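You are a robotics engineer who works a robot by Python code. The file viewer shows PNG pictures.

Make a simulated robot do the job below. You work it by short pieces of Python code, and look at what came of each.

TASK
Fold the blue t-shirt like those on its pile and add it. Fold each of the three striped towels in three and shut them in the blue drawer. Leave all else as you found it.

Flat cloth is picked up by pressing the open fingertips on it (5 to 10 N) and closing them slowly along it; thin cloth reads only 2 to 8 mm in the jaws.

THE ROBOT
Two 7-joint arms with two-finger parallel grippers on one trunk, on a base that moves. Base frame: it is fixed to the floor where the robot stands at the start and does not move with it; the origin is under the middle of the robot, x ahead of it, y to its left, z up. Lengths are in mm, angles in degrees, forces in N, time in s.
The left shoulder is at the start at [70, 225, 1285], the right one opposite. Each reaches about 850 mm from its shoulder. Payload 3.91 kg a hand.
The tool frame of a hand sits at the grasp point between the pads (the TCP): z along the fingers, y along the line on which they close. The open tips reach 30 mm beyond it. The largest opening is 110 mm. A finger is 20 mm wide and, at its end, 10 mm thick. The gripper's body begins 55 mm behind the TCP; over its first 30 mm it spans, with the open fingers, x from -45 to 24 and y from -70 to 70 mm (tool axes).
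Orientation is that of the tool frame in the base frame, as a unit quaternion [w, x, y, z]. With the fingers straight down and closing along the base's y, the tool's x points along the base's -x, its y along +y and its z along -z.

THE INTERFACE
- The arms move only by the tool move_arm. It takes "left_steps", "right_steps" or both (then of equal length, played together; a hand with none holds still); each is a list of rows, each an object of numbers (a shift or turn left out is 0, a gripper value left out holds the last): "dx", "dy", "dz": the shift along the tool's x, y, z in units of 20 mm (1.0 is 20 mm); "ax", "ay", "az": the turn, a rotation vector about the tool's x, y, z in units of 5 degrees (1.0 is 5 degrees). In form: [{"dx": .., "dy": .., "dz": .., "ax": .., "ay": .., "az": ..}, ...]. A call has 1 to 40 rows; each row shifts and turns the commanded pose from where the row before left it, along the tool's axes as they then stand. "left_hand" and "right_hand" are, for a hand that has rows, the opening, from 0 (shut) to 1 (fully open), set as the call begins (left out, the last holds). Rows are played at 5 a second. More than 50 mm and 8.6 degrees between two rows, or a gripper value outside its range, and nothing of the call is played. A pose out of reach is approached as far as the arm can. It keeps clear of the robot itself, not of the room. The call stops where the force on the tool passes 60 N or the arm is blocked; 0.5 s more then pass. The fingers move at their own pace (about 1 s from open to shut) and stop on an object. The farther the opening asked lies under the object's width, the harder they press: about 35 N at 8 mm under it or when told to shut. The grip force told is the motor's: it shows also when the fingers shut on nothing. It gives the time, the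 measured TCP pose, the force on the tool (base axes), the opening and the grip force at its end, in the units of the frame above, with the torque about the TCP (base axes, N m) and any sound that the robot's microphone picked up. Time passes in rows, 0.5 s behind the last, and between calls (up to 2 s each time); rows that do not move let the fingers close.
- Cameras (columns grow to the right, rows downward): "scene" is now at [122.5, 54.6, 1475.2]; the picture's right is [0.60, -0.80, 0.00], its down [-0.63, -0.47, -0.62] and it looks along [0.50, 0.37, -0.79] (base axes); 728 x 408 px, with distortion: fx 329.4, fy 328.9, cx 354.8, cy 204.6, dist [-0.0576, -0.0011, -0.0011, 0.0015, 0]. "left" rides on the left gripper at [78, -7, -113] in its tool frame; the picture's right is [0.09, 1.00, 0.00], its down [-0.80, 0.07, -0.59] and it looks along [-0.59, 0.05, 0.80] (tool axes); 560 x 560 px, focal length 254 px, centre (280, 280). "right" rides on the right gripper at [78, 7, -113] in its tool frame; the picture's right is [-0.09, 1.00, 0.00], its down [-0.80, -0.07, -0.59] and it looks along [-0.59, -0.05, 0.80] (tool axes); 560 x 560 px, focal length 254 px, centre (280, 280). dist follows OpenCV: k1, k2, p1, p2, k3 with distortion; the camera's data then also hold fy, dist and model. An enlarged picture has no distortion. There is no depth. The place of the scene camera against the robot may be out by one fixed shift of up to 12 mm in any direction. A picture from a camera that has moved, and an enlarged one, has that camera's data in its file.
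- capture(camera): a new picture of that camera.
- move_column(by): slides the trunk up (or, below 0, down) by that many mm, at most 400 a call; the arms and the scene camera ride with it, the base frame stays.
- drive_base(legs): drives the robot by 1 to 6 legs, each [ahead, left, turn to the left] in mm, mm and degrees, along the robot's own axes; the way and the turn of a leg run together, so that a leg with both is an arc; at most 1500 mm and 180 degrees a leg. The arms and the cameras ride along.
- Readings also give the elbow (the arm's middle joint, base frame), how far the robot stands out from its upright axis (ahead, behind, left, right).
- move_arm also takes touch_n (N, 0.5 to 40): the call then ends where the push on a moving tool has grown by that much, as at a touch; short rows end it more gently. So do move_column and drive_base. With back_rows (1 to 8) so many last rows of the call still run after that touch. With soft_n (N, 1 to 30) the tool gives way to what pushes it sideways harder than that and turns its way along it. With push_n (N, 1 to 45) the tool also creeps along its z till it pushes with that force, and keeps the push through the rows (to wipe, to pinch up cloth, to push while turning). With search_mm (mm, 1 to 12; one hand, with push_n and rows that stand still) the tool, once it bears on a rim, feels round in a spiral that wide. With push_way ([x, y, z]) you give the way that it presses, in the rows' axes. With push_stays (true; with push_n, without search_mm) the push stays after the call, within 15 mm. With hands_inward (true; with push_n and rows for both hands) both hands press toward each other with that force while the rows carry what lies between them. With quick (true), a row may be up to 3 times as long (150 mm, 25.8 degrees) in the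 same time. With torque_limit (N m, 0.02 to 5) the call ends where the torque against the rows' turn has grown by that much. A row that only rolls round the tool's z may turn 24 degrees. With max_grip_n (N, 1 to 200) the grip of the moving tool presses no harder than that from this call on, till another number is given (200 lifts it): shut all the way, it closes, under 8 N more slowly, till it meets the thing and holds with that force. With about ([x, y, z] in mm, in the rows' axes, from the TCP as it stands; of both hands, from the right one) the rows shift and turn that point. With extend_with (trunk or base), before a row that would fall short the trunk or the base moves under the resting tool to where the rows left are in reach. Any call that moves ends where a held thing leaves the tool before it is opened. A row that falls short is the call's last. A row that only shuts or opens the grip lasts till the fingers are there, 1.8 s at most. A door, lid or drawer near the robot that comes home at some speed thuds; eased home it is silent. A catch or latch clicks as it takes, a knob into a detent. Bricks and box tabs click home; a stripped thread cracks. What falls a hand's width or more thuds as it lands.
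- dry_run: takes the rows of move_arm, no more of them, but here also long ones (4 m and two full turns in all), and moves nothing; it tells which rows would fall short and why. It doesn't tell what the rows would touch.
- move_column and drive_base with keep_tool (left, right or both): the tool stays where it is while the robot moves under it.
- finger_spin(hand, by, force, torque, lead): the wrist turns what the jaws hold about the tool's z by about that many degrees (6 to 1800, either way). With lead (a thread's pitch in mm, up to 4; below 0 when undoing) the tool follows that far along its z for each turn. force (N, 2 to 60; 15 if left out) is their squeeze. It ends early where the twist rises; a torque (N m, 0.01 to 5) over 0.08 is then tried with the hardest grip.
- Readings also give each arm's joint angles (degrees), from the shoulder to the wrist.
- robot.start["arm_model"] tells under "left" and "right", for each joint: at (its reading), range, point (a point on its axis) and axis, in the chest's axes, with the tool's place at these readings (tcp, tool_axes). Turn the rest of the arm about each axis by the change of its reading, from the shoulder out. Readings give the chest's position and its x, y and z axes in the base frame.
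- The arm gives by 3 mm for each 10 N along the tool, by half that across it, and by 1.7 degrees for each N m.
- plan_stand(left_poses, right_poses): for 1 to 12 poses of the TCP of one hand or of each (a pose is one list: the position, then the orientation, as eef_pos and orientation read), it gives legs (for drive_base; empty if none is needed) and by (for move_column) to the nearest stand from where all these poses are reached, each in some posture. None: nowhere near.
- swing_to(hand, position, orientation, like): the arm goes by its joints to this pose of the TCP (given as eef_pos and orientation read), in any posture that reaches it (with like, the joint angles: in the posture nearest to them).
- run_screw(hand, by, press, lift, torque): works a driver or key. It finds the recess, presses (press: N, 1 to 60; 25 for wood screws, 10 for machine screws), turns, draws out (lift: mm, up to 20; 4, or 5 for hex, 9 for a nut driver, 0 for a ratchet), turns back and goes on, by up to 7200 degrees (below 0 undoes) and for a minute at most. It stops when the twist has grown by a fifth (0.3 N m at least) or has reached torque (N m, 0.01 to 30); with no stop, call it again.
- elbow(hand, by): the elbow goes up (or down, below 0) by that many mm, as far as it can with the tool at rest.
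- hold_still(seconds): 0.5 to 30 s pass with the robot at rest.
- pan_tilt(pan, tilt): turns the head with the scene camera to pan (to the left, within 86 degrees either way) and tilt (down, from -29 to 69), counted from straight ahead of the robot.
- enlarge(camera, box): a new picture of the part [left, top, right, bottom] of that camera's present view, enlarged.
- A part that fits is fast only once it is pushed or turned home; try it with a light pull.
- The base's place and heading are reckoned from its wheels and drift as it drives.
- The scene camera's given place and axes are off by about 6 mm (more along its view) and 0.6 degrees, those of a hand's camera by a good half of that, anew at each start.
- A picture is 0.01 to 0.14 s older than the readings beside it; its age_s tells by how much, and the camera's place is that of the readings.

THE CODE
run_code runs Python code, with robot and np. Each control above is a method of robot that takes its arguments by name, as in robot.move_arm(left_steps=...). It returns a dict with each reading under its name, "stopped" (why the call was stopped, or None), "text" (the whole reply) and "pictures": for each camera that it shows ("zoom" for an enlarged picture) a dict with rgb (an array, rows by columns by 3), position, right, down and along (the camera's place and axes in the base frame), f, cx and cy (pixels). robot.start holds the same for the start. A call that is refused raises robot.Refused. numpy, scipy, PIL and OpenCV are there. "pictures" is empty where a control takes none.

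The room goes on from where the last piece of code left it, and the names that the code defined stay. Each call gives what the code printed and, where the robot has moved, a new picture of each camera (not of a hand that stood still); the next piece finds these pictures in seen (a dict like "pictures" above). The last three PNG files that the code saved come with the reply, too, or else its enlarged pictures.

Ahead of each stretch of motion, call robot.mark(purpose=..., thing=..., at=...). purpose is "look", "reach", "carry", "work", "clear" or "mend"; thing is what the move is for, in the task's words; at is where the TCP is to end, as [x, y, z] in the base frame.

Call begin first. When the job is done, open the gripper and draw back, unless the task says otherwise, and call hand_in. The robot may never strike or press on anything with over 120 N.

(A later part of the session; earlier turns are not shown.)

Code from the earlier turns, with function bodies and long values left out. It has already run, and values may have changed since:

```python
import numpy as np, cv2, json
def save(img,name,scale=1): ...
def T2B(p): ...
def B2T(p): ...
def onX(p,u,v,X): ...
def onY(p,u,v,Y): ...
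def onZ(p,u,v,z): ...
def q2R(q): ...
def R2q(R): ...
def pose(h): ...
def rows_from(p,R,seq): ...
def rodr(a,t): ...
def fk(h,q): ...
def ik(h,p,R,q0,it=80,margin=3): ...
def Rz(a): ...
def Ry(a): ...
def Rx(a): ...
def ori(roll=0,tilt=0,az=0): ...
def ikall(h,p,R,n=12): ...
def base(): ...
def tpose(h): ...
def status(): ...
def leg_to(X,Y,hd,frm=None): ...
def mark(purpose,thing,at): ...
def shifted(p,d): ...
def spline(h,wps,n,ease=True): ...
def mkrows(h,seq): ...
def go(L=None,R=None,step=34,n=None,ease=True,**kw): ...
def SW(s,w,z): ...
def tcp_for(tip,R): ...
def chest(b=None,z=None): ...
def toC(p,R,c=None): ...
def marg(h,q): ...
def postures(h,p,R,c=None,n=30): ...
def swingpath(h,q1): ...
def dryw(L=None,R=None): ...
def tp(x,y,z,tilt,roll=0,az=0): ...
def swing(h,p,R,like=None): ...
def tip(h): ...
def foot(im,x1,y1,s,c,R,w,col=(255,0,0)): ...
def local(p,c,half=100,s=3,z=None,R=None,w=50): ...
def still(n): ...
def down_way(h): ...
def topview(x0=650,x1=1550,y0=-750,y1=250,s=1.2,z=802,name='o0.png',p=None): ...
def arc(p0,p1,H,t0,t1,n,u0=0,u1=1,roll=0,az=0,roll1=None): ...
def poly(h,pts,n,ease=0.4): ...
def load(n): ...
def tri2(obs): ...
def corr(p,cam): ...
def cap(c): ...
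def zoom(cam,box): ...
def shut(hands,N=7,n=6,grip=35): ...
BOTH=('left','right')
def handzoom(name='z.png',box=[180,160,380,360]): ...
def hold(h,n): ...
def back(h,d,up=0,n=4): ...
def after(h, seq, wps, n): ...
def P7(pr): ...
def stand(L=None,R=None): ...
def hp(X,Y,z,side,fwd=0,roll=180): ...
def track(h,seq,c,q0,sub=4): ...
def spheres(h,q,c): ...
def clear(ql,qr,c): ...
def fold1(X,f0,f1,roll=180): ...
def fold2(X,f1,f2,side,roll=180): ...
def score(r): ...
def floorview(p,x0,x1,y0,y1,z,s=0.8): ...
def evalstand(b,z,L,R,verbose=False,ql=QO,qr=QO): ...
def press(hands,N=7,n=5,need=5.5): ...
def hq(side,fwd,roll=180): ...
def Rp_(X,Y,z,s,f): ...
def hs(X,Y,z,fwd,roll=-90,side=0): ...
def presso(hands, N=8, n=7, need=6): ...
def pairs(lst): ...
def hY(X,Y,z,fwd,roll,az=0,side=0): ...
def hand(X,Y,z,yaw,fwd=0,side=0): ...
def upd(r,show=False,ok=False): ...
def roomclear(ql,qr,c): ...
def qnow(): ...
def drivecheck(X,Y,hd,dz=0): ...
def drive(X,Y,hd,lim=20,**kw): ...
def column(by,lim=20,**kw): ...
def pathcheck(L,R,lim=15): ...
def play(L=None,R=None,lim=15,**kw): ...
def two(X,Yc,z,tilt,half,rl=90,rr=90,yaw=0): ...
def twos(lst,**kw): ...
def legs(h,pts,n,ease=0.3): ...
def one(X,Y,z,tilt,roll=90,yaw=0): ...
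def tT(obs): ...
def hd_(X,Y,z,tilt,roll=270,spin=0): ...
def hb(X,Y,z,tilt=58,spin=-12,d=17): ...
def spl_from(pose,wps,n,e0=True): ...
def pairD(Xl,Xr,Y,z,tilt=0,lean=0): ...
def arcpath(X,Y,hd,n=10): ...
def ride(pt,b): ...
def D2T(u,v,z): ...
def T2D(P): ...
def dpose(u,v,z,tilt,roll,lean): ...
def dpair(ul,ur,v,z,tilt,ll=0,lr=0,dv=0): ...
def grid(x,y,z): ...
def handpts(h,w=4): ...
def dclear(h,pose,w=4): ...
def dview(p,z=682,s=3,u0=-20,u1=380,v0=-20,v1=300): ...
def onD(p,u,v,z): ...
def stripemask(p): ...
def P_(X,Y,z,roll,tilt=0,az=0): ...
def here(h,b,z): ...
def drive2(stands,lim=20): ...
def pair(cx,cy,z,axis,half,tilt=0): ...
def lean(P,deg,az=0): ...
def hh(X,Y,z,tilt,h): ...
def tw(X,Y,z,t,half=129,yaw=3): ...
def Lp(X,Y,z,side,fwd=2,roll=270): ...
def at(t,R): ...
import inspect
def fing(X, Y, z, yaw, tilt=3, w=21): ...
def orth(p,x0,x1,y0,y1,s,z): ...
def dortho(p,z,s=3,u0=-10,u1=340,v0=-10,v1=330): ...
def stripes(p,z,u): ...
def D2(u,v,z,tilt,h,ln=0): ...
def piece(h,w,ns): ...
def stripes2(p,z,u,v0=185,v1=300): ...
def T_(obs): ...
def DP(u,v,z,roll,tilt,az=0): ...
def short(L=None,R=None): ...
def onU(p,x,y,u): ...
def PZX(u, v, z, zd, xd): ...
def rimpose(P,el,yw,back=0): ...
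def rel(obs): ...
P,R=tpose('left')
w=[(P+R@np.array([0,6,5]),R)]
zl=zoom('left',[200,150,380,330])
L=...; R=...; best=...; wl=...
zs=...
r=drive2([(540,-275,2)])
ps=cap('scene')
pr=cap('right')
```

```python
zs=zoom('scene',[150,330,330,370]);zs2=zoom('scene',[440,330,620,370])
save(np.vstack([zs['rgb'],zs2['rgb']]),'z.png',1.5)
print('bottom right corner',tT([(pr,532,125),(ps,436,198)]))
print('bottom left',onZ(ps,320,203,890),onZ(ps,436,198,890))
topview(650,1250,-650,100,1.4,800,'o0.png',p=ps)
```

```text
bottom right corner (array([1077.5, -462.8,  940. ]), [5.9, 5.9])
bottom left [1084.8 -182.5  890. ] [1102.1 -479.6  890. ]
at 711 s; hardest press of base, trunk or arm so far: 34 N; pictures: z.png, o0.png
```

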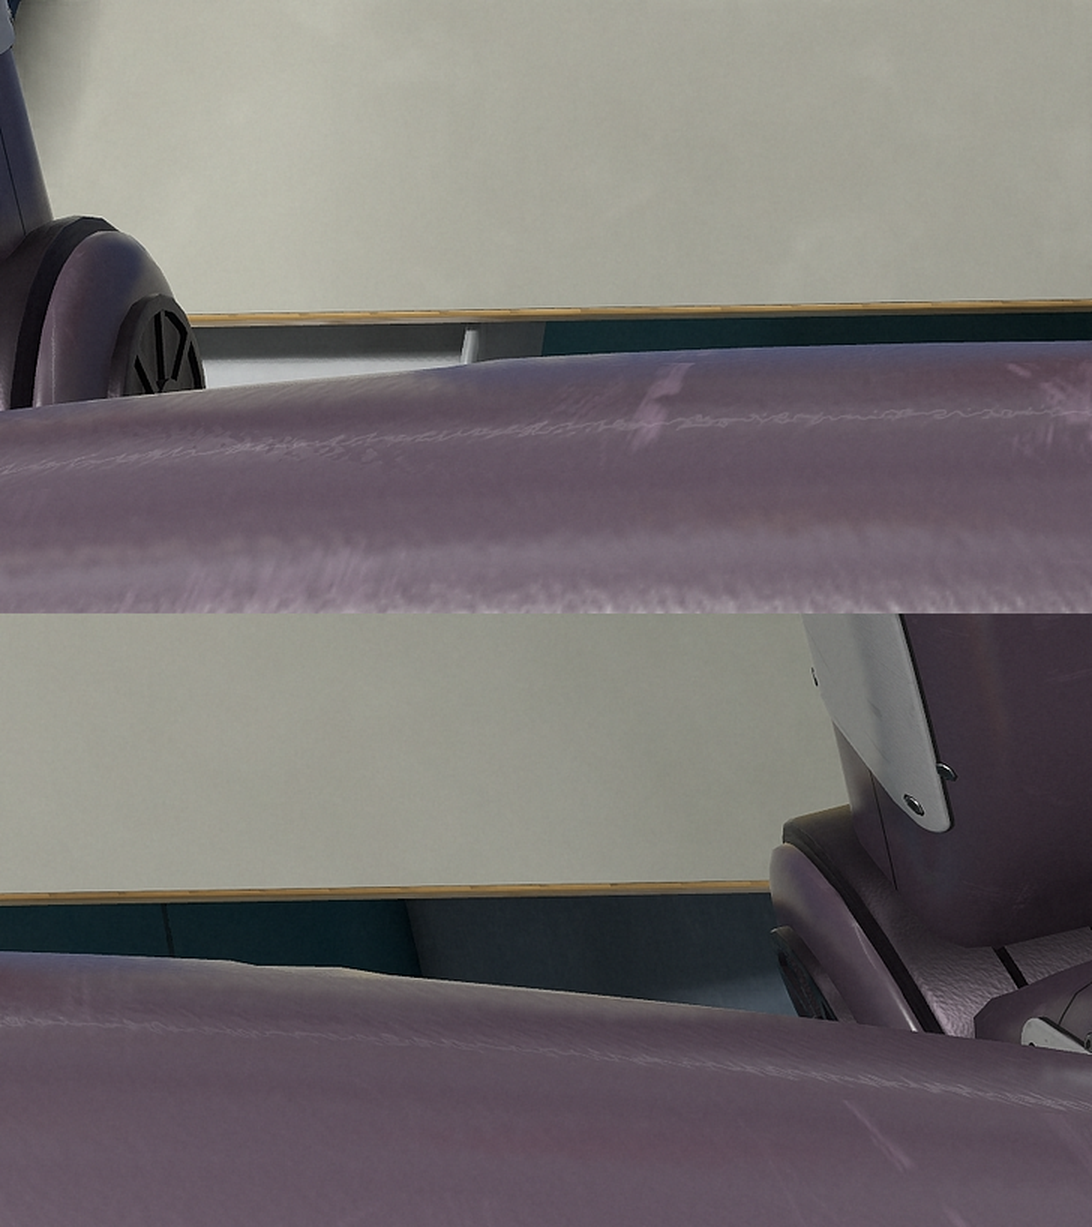

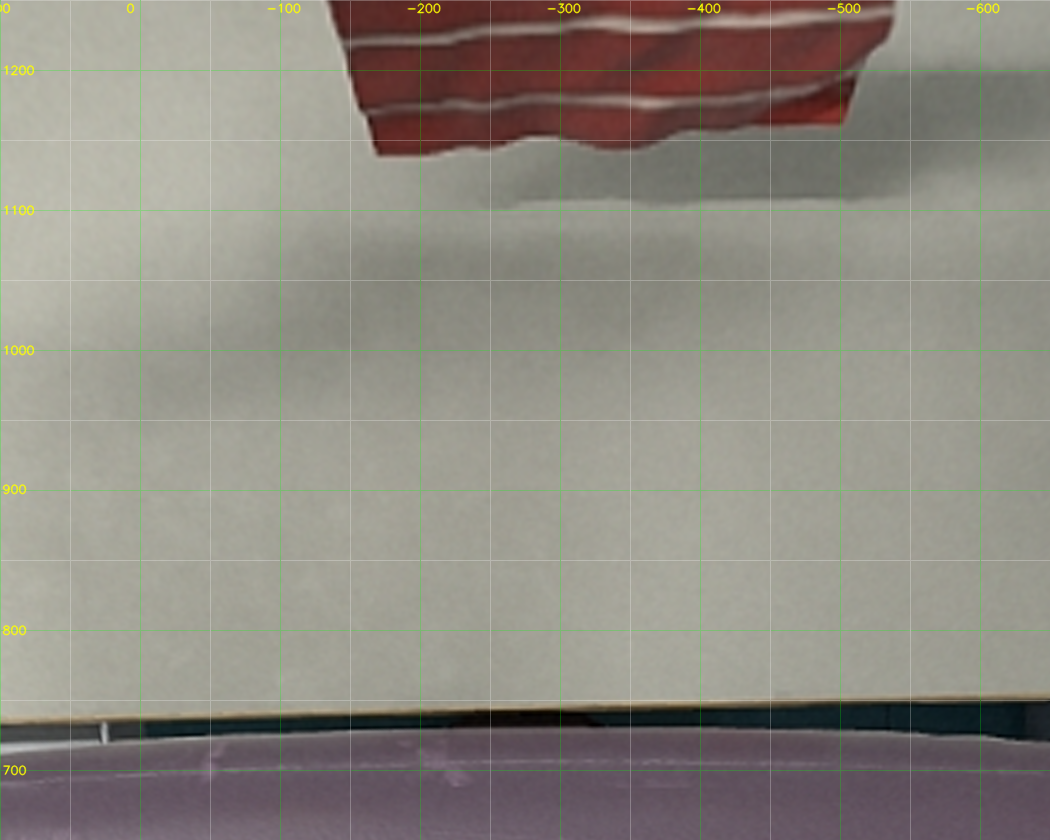

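```python
mark('mend','red striped towel: lay it flat',[750,-413,840])
column(-66)
def TZX(t,zd,xd):
    zz=np.array(zd,float);zz/=np.linalg.norm(zz);xx=np.array(xd,float);xx-=zz*(xx@zz);xx/=np.linalg.norm(xx)
    return at(np.array(t,float),np.c_[xx,np.cross(zz,xx),zz])
wl=[TZX([1140,-153,1232],[0.62,-0.78,-0.08],[-0.58,-0.45,0.68]),
    TZX([1112,-148,1196],[0.58,-0.79,-0.16],[-0.62,-0.45,0.62]),
    TZX([1025,-147,1112],[0.45,-0.8,-0.36],[-0.78,-0.45,0.38]),
    TZX([912,-147,1000],[0.3,-0.75,-0.58],[-0.92,-0.3,0.1]),
    TZX([808,-147,905],[0.18,-0.67,-0.72],[-1,-0.15,-0.05]),
    TZX([738,-147,856],[0.1,-0.62,-0.78],[-1,-0.05,-0.1]),
    TZX([718,-147,812],[0.1,-0.62,-0.78],[-1,-0.05,-0.1])]
wr=[one(1148,-416,1215,62,90,1.5),one(1124,-413,1180,58,90,1.5),one(1042,-413,1100,48,90,1.5),one(935,-413,992,36,90,1.5),one(835,-413,900,24,90,1.5),one(768,-413,854,16,90,1.5),one(750,-413,812,14,90,1.5)]
ns=[4,3,5,6,6,4,3];L=piece('left',wl,ns);R=piece('right',wr,ns)
print(short(L,R))
print([round(np.linalg.norm(a[0]+30*a[1][:,2]-b[0]-30*b[1][:,2])) for a,b in zip(L,R)])
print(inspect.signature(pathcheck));print(pathcheck(L,R,15))
```

```text
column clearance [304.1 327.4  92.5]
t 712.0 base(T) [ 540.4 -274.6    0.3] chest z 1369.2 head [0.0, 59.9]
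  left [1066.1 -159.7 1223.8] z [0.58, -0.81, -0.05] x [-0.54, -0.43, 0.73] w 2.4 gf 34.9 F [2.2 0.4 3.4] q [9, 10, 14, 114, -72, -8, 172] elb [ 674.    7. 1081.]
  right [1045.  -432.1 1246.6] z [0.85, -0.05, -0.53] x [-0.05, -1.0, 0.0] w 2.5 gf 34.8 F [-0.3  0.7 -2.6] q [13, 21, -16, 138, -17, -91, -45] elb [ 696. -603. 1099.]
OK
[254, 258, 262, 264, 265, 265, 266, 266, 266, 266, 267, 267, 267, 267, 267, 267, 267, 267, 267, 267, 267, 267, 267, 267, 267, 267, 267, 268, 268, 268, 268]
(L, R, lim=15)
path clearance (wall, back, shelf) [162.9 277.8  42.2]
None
at 713 s; hardest press of base, trunk or arm so far: 34 N; pictures: scene, right, left
```

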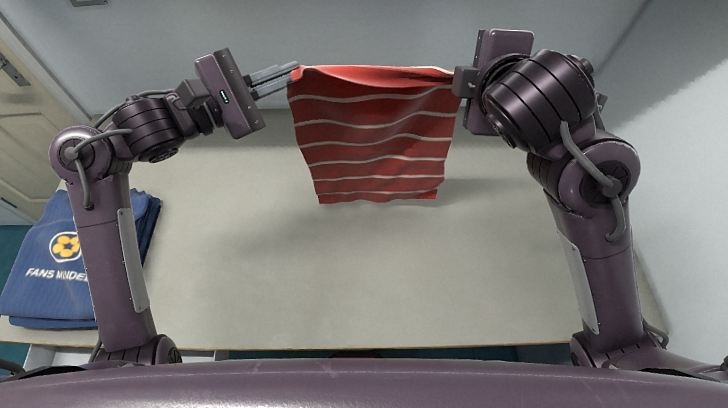

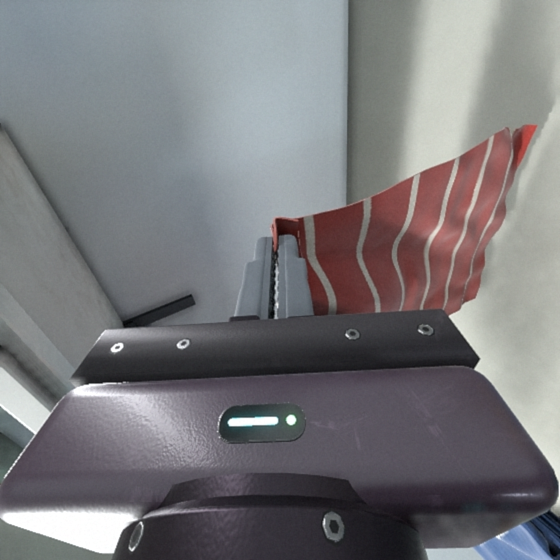

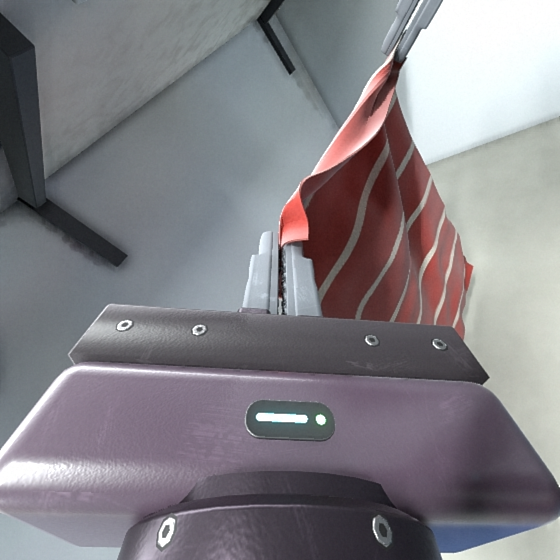

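```python
wl[0]=TZX([1138,-156,1242],[0.62,-0.78,-0.08],[-0.58,-0.45,0.68]);wr[0]=one(1146,-417,1228,62,90,1.5)
wl=[(p+np.array([0,-2.,0]),R_) for p,R_ in wl];wr=[(p+np.array([0,1.,0]),R_) for p,R_ in wr]
ns=[4,3,5,6,6,4,3];L=piece('left',wl,ns);R=piece('right',wr,ns)
if short(L,R)=='OK':
    r=play(L,R)
    print(r['stopped'],tip('left'),tip('right'))
    ps=cap('scene');pl=cap('left');pr=cap('right')
    topview(650,1250,-550,0,1.6,802,'o0.png',p=ps)
    handzoom('z.png',[140,100,420,380])
```

```text
path clearance (wall, back, shelf) [163.4 279.7  37.4]
t 719.2 base(T) [ 540.4 -274.6    0.3] chest z 1369.6 head [0.0, 59.9]
  left [ 716.3 -134.   834.6] z [0.11, -0.63, -0.77] x [-0.99, -0.05, -0.1] w 2.5 gf 34.7 F [ 4.2 -7.3  2.6] q [-43, 37, -9, 111, -46, -16, 70] elb [ 455.  127. 1181.]
  right [ 741.7 -408.5  840.9] z [0.24, 0.02, -0.97] x [0.03, -1.0, -0.01] w 2.5 gf 35.1 F [-2.1  8.   1.1] q [3, 54, -80, 121, 7, -65, -13] elb [ 628. -731. 1178.]
None [ 719.5 -152.9  811.5] [ 748.9 -408.   811.8]
at 719 s; hardest press of base, trunk or arm so far: 34 N; pictures: scene, right, left, o0.png, z.png
```

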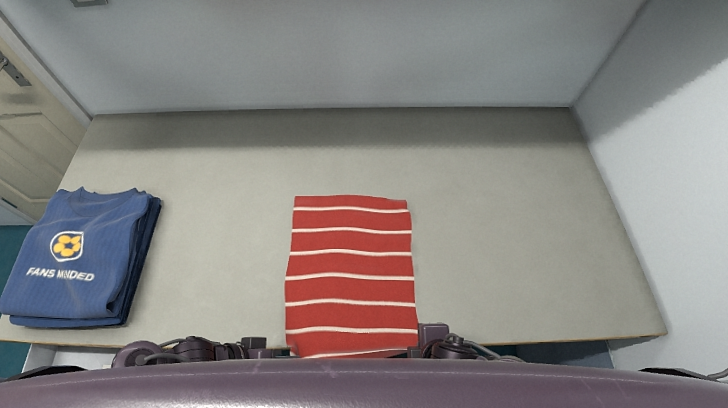

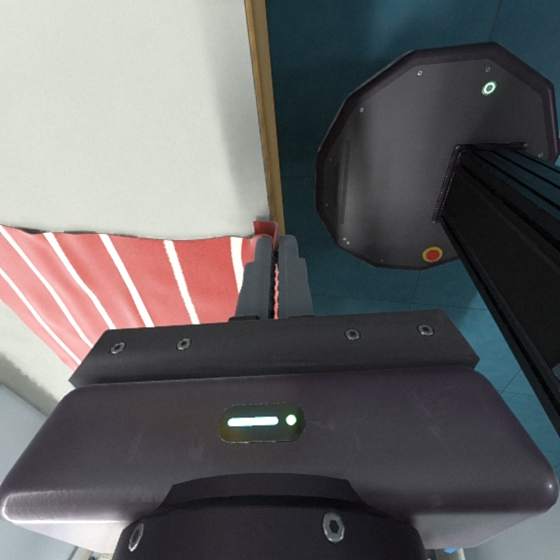

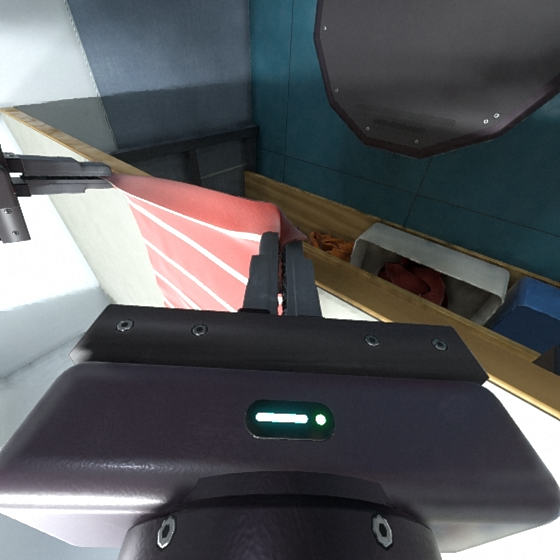

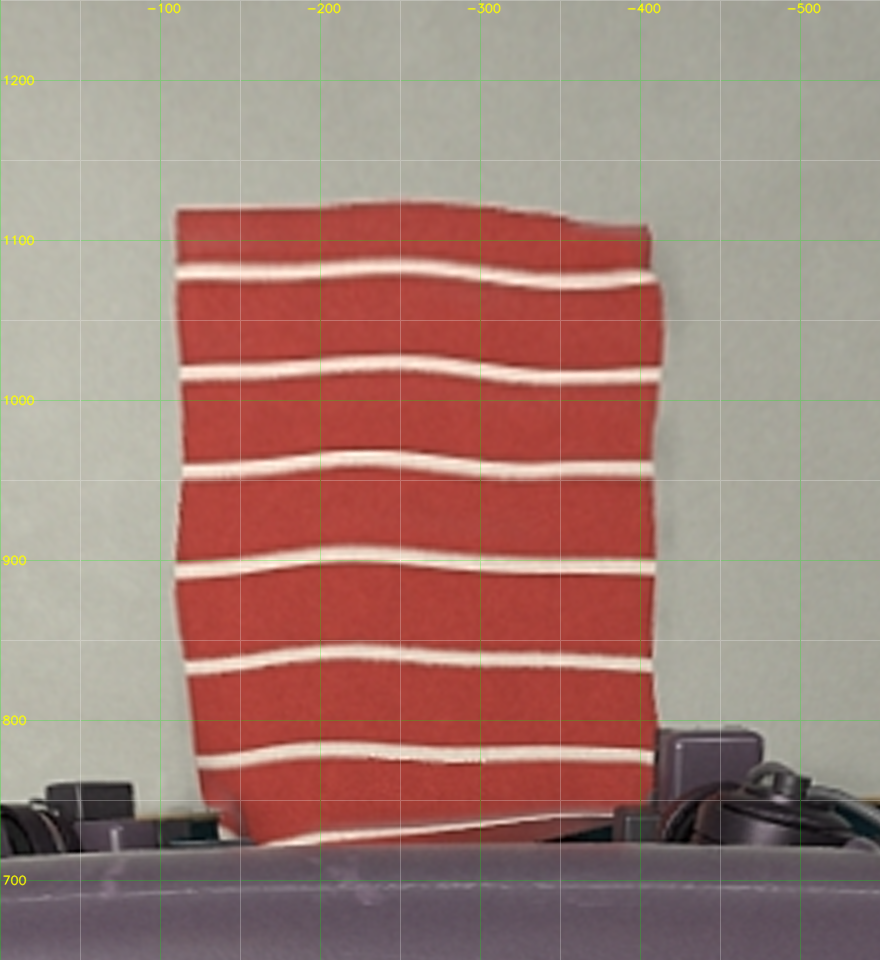

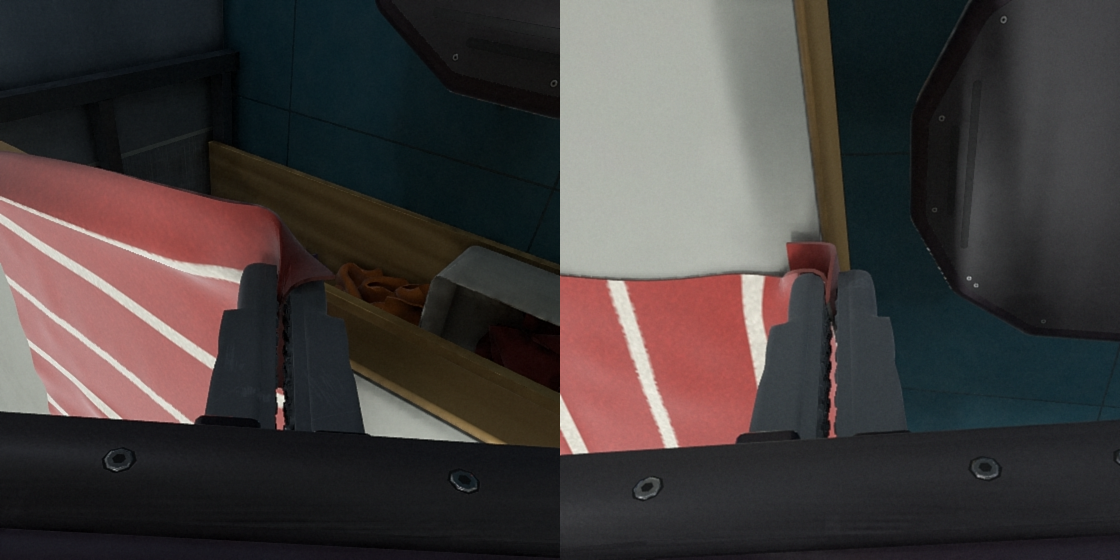

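```python
PL,RL=tpose('left');PR,RR=tpose('right')
l1=(PL+np.array([-2,-3,-2.]),RL);r1=(PR+np.array([-15,1,0.]),RR)
play(spline('left',[l1],3),spline('right',[r1],3),show=False)
wl=[(l1[0]-35*RL[:,2]+np.array([0,0,-4.]),RL),TZX([790,-105,900],[0.15,-0.4,-0.9],[-0.8,0.5,-0.3])]
wr=[(r1[0]+np.array([-8,0,36.]),RR),one(800,-405,900,10,90,0)]
L=hold('left',4)+spline('left',wl,9);R=hold('right',4)+spline('right',wr,9)
s=short(L,R);print(s)
if s=='OK':
    mark('clear','red striped towel',wr[-1][0])
    r=play(L,R,lg=0.2,rg=0.3)
    ps=cap('scene');pl=cap('left');pr=cap('right')
    topview(650,1250,-550,0,1.6,802,'o0.png',p=ps)
    handzoom('z.png',[140,100,460,400])
```

```text
OK
t 725.4 base(T) [ 540.4 -274.6    0.3] chest z 1369.6 head [0.0, 59.9]
  left [785.8 -92.2 926.5] z [0.15, -0.4, -0.91] x [-0.8, 0.49, -0.35] w 22.3 gf 0.0 F [ 1.4 -0.8  3.9] q [-36, 53, -5, 130, -54, -31, 63] elb [ 516.  188. 1211.]
  right [ 794.2 -405.9  930. ] z [0.17, -0.01, -0.99] x [-0.0, -1.0, 0.01] w 32.5 gf 0.1 F [-1.8 -0.3 -0.7] q [-31, 30, -28, 132, -9, -83, -40] elb [ 491. -644. 1135.]
at 725 s; hardest press of base, trunk or arm so far: 34 N; pictures: scene, right, left, o0.png, z.png
```

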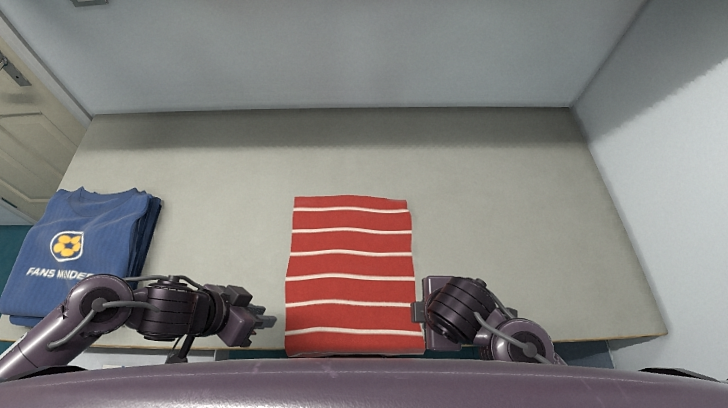

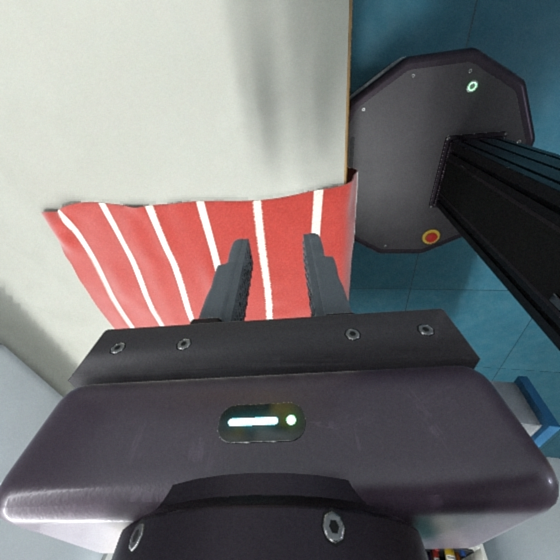

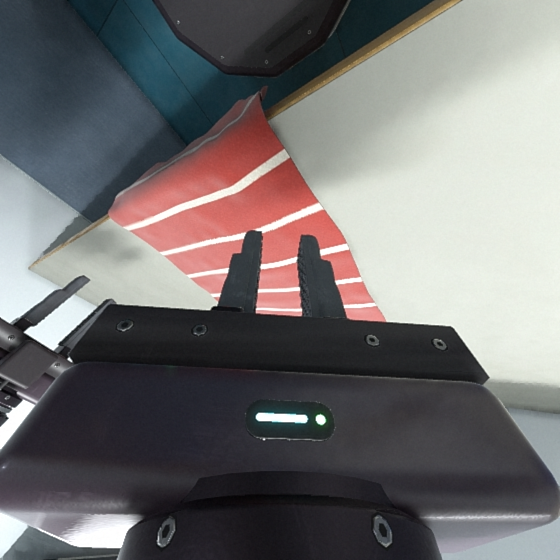

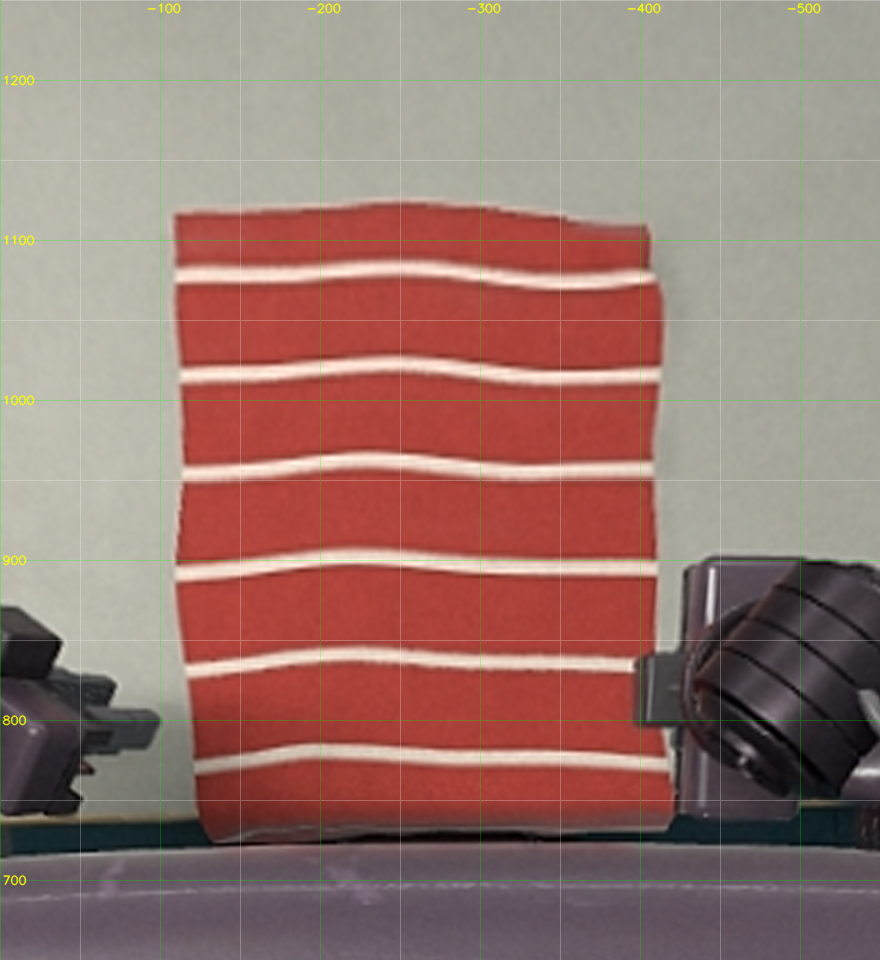

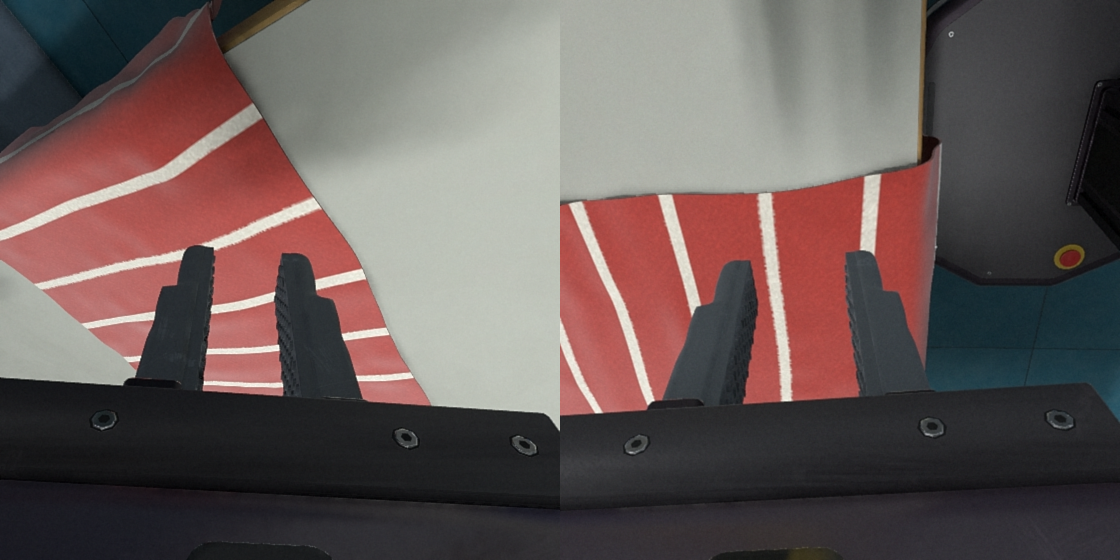

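```python
PL=hh(1109,-126,832,-1.8,'left');PR=one(1101,-388,832,-1.8,90,0)
wl=[TZX([950,-115,905],[0.1,-0.12,-0.98],[-0.35,0.93,-0.1]),PL];wr=[one(960,-398,895,5,90,0),PR]
L=spline('left',wl,13);R=spline('right',wr,13)
L2=spl_from(PL,[hh(1109,-126,800,-1.8,'left'),hh(1150,-128,814,10,'left'),hh(1205,-130,818,22,'left')],8);R2=spl_from(PR,[hh(1101,-388,800,-1.8,'right'),hh(1150,-388,814,10,'right'),hh(1205,-390,818,22,'right')],8)
s=short(L+L2,R+R2);print(s)
if s=='OK':
    mark('reach','red striped towel: far corners',PR[0])
    r=play(L,R,lg=0.365,rg=0.365)
    pl=cap('left');pr=cap('right')
    save(np.hstack([local(pl,(1095,-140),70,5,803),local(pr,(1090,-380),70,5,803)]),'o1.png')
```

```text
OK
t 729.2 base(T) [ 540.4 -274.6    0.3] chest z 1369.4 head [0.0, 59.9]
  left [1111.  -127.5  861.5] z [-0.04, 0.0, -1.0] x [-0.0, 1.0, 0.0] w 40.4 gf 0.0 F [2.3 1.2 2.8] q [62, 10, -81, 34, -70, -17, 18] elb [ 873.  -14. 1232.]
  right [1103.6 -388.9  861.9] z [-0.02, -0.0, -1.0] x [0.0, -1.0, 0.0] w 40.6 gf 0.0 F [-0.8  0.3  1.5] q [26, -4, -10, 59, -13, -86, -66] elb [ 758. -475. 1108.]
at 729 s; hardest press of base, trunk or arm so far: 34 N; pictures: scene, right, left, o1.png
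```

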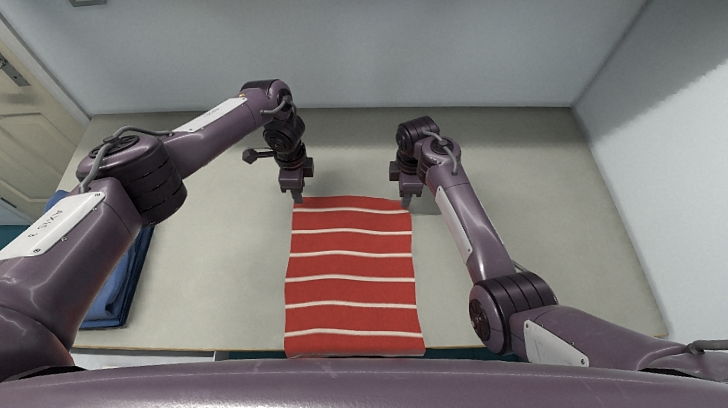

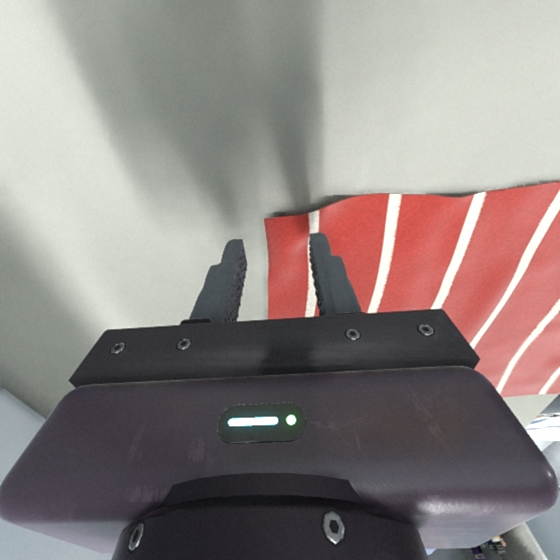

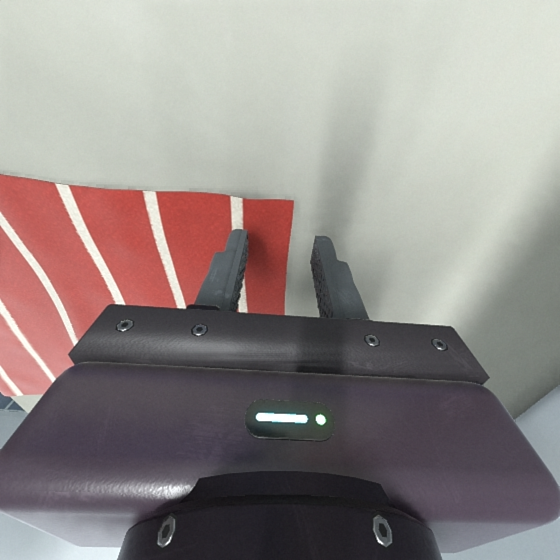

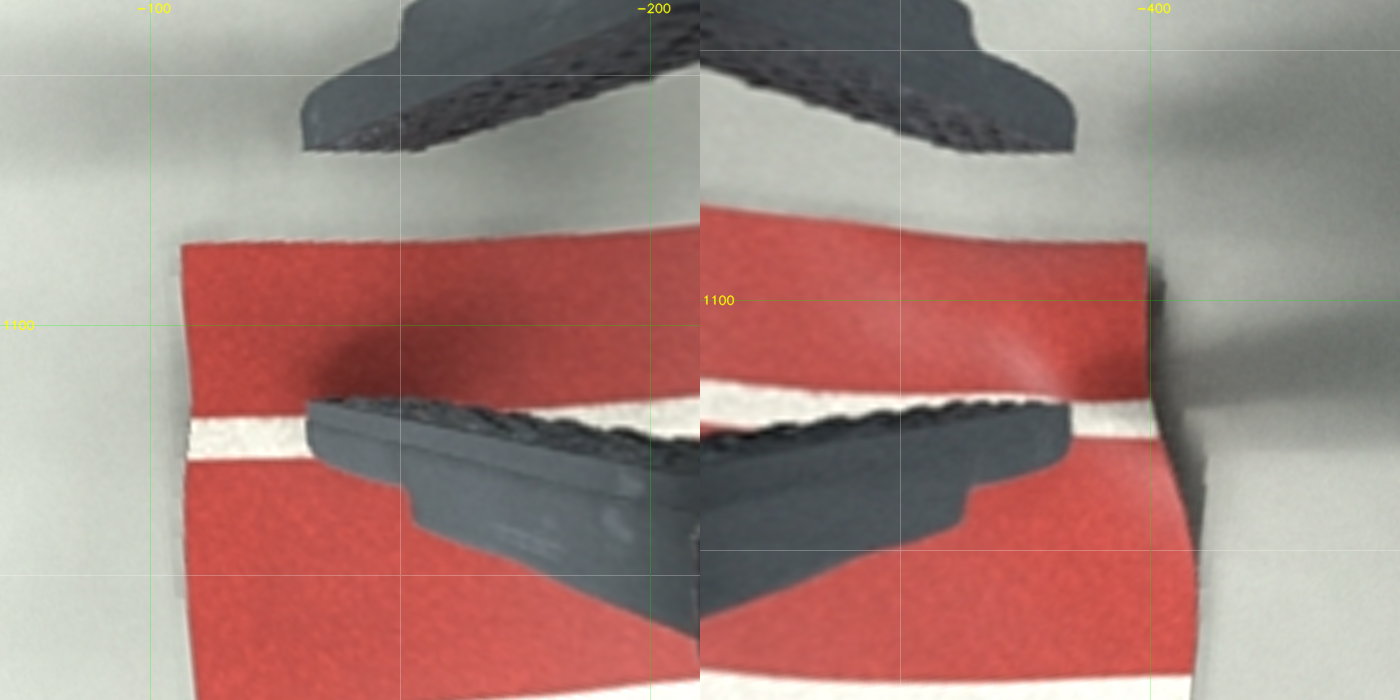

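```python
PL=hh(1108,-123,805,-1.8,'left');PR=one(1103,-385,805,-1.8,90,0)
mark('reach','red striped towel: far corners',PR[0])
go([PL],[PR],n=4,show=False)
print(tip('left'),tip('right'))
presso(BOTH,8,6,6)
upd(robot.move_arm(left_steps=still(6),right_steps=still(6),left_hand=0,right_hand=0,push_n=7,max_grip_n=45),True)
print(tip('left'),tip('right'))
handzoom()
ps=cap('scene');topview(650,1250,-550,0,1.6,802,'o0.png',p=ps)
```

```text
[1106.8 -122.8  805.5] [1102.1 -384.5  805.1]
press [8.8, 9.0] [array([1105.5, -122.8,  800.8]), array([1101.8, -384.6,  801.1])] [[0.02, 0.43, 0.01], [-0.2, -0.39, -0.13]]
t 734.6 base(T) [ 540.4 -274.6    0.3] chest z 1369.5 head [0.0, 59.9]
  left [1106.2 -122.9  831.7] z [-0.03, 0.0, -1.0] x [-0.0, 1.0, 0.0] w 2.4 gf 34.9 F [ 0.4 -0.1  7.3] q [60, 7, -82, 26, -66, -15, 14] elb [ 870.  -33. 1221.]
  right [1102.2 -384.1  831.4] z [-0.03, -0.0, -1.0] x [0.0, -1.0, 0.0] w 2.5 gf 34.8 F [-4.7  1.2  6.6] q [28, -4, -12, 50, -12, -80, -66] elb [ 770. -472. 1115.]
[1105.2 -122.8  801.7] [1101.1 -384.2  801.4]
at 735 s; hardest press of base, trunk or arm so far: 34 N; pictures: scene, right, left, z.png, o0.png
```

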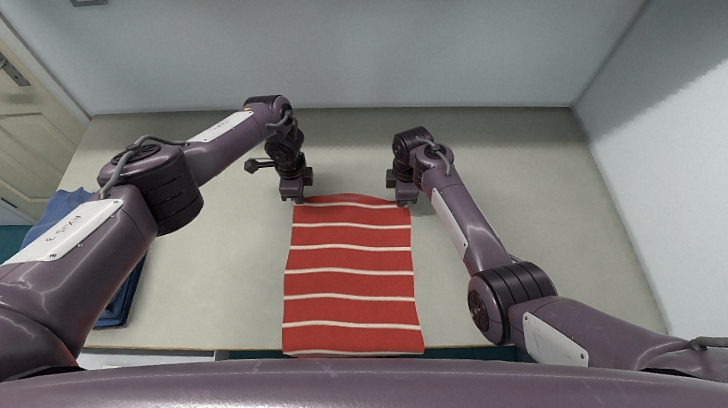

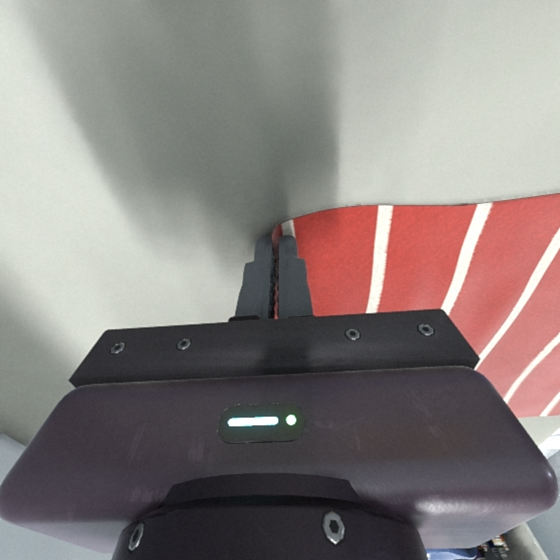

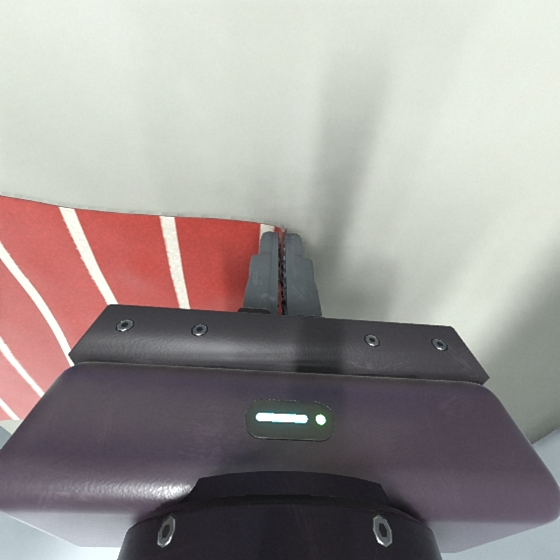

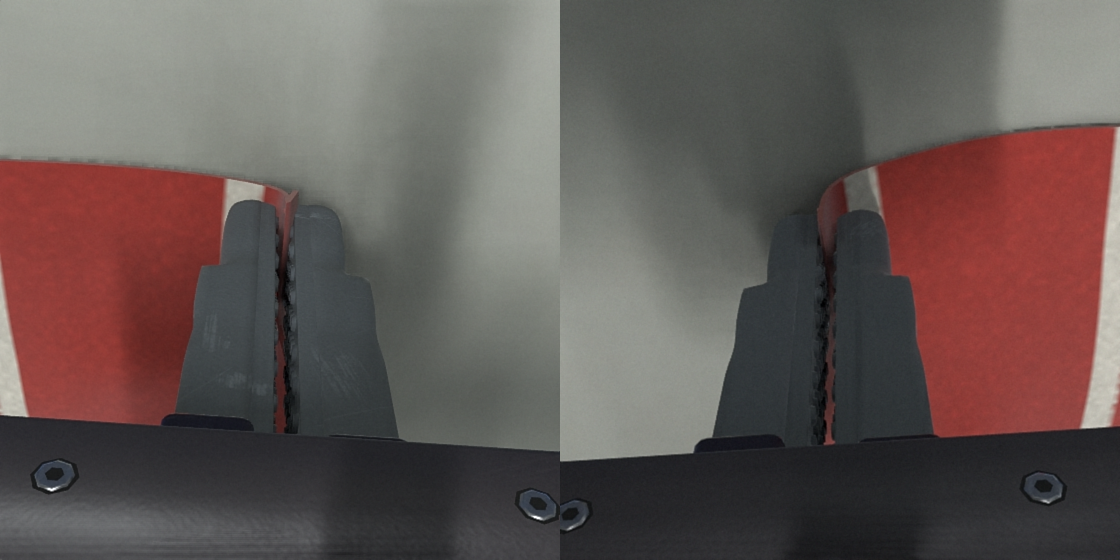

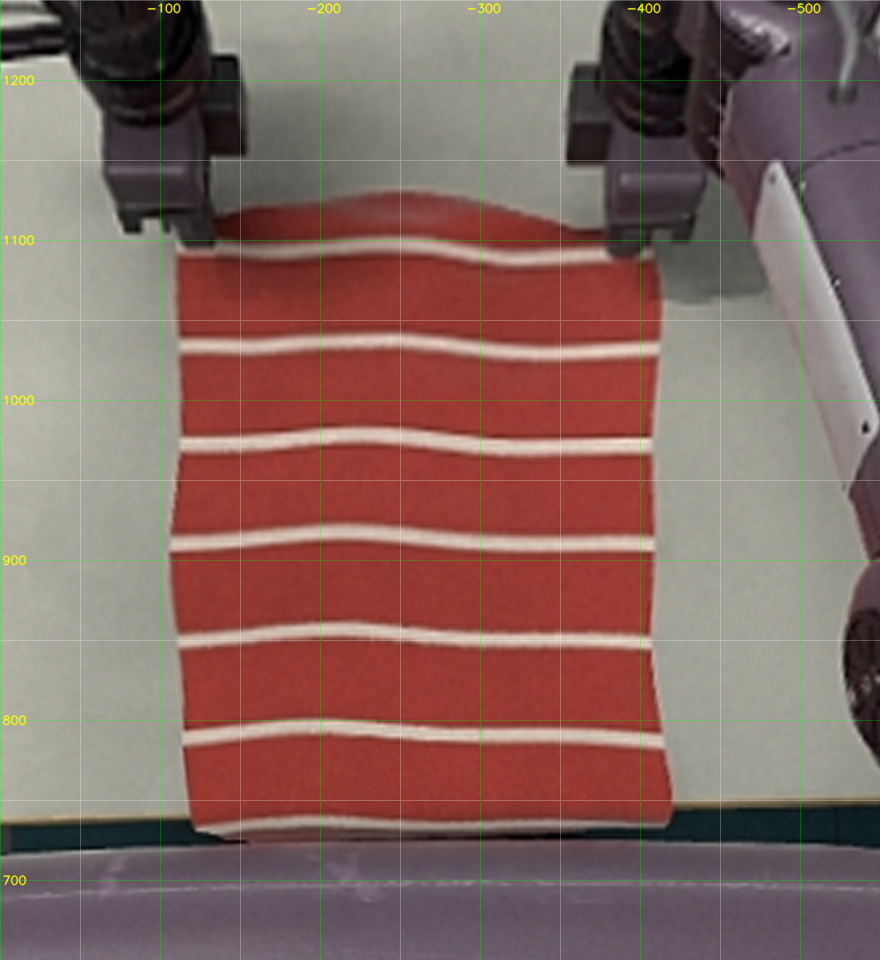

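```python
wl=[hh(1135,-123,812,6,'left'),hh(1196,-123,814,20,'left')];wr=[hh(1133,-384,812,6,'right'),hh(1197,-384,814,20,'right')]
L=spline('left',wl,7);R=spline('right',wr,7);s=short(L,R);print(s)
if s=='OK':
    mark('work','red striped towel: first fold',wr[-1][0])
    r=play(L,R)
    ps=cap('scene');topview(700,1250,-550,0,1.7,802,'o0.png',p=ps);print(tip('left'),tip('right'))
```

```text
OK
t 736.5 base(T) [ 540.3 -274.6    0.3] chest z 1369.4 head [0.0, 59.9]
  left [1186.2 -123.1  842.1] z [0.34, -0.0, -0.94] x [0.01, 1.0, 0.0] w 2.4 gf 35.0 F [2.5 0.9 1.1] q [59, 14, -85, 39, -43, -22, 12] elb [ 861.    5. 1217.]
  right [1187.3 -384.3  838.2] z [0.34, 0.0, -0.94] x [-0.0, -1.0, -0.0] w 2.5 gf 34.9 F [-1.5  0.8 -0.4] q [32, -1, -21, 45, -6, -57, -64] elb [ 788. -485. 1125.]
[1196.5 -123.1  813.9] [1197.6 -384.2  810. ]
at 737 s; hardest press of base, trunk or arm so far: 34 N; pictures: scene, right, left, o0.png
```

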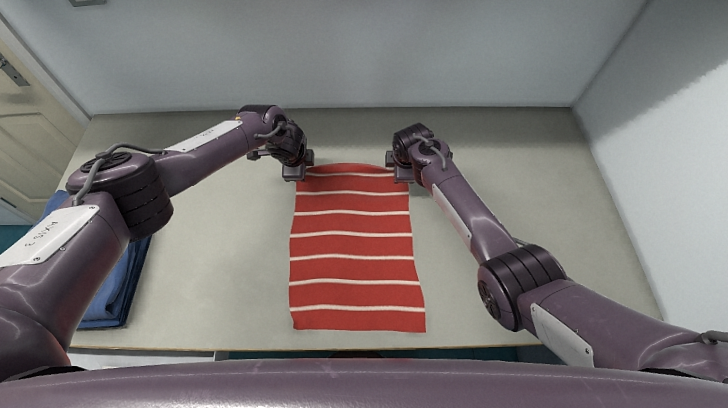

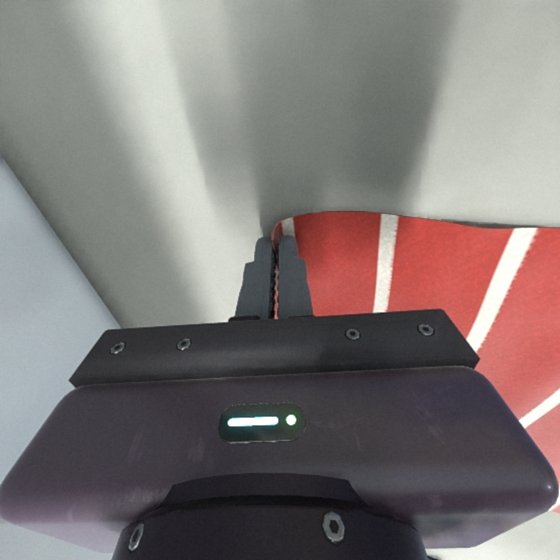

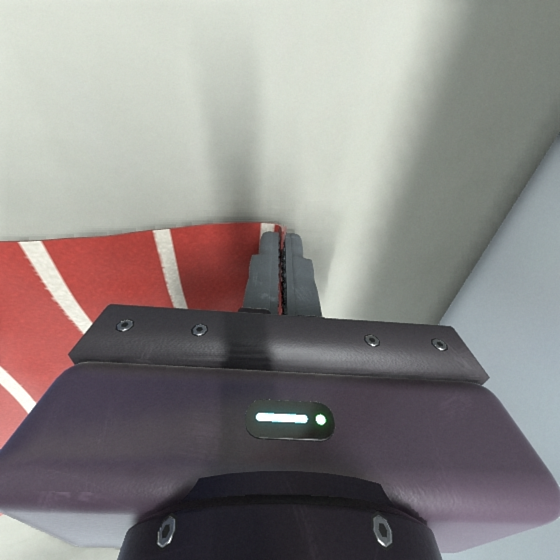

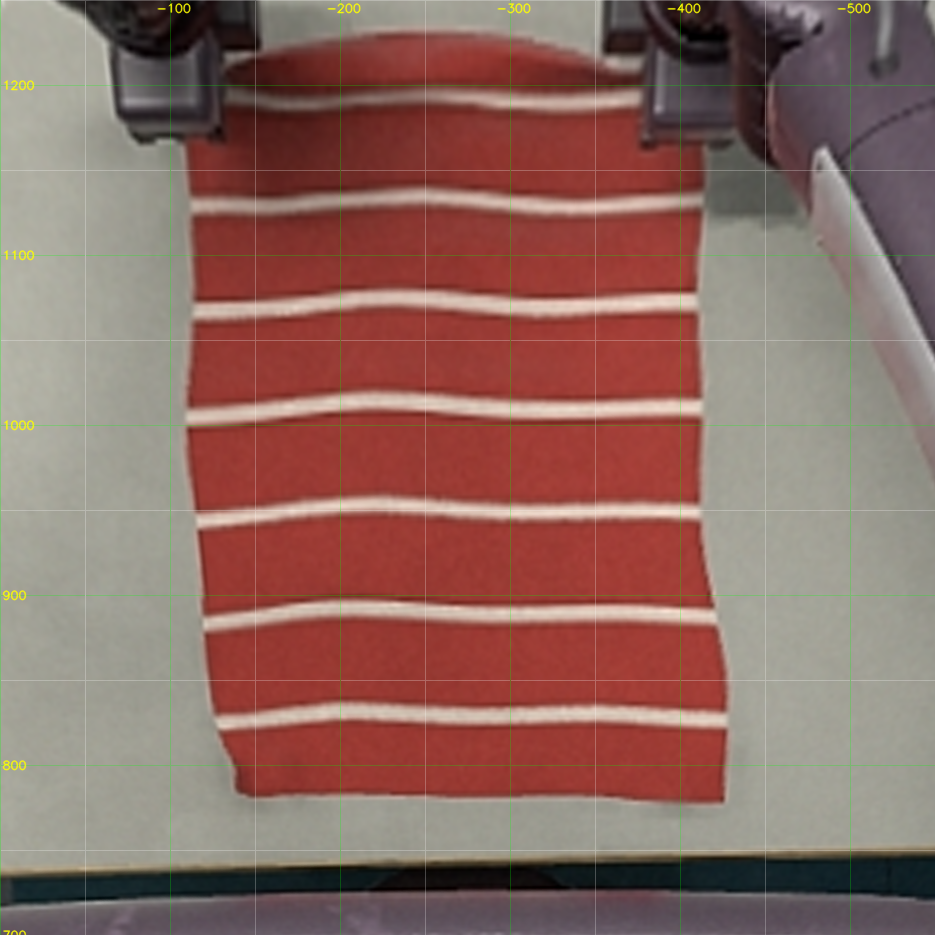

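```python
Ws=[tw(1158,-254,858,17,130.5,0),tw(1081,-255,900,18,130.5,0),tw(1012,-256,864,28,130.5,0),tw(969,-256,818,36,130.5,0)]
fL=spline('left',[w[0] for w in Ws],16);fR=spline('right',[w[1] for w in Ws],16)
s=short(fL,fR);print(s)
if s=='OK':
    mark('work','red striped towel: first fold',Ws[-1][1][0])
    r=play(fL,fR)
    print(r['stopped'],tip('left'),tip('right'))
    ps=cap('scene');pl=cap('left');pr=cap('right')
    a=orth(pl,760,1120,-260,-80,2.6,806);b=orth(pr,760,1120,-450,-260,2.6,806)
    save(np.hstack([a,b]),'o1.png')
```

```text
OK
t 740.9 base(T) [ 540.4 -274.6    0.3] chest z 1370.3 head [0.0, 59.9]
  left [ 952.  -126.4  841.2] z [0.59, -0.0, -0.81] x [-0.01, 1.0, -0.01] w 2.4 gf 35.2 F [2.2 1.6 3. ] q [50, 44, -113, 103, 5, -56, 12] elb [ 776.  149. 1220.]
  right [ 950.8 -387.5  843.4] z [0.59, 0.0, -0.81] x [0.0, -1.0, -0.0] w 2.4 gf 35.2 F [-0.6  1.7 -2.2] q [-3, 31, -54, 101, 27, -52, -53] elb [ 611. -640. 1104.]
None [ 969.6 -126.4  816.9] [ 968.4 -387.5  819.1]
at 741 s; hardest press of base, trunk or arm so far: 34 N; pictures: scene, right, left, o1.png
```

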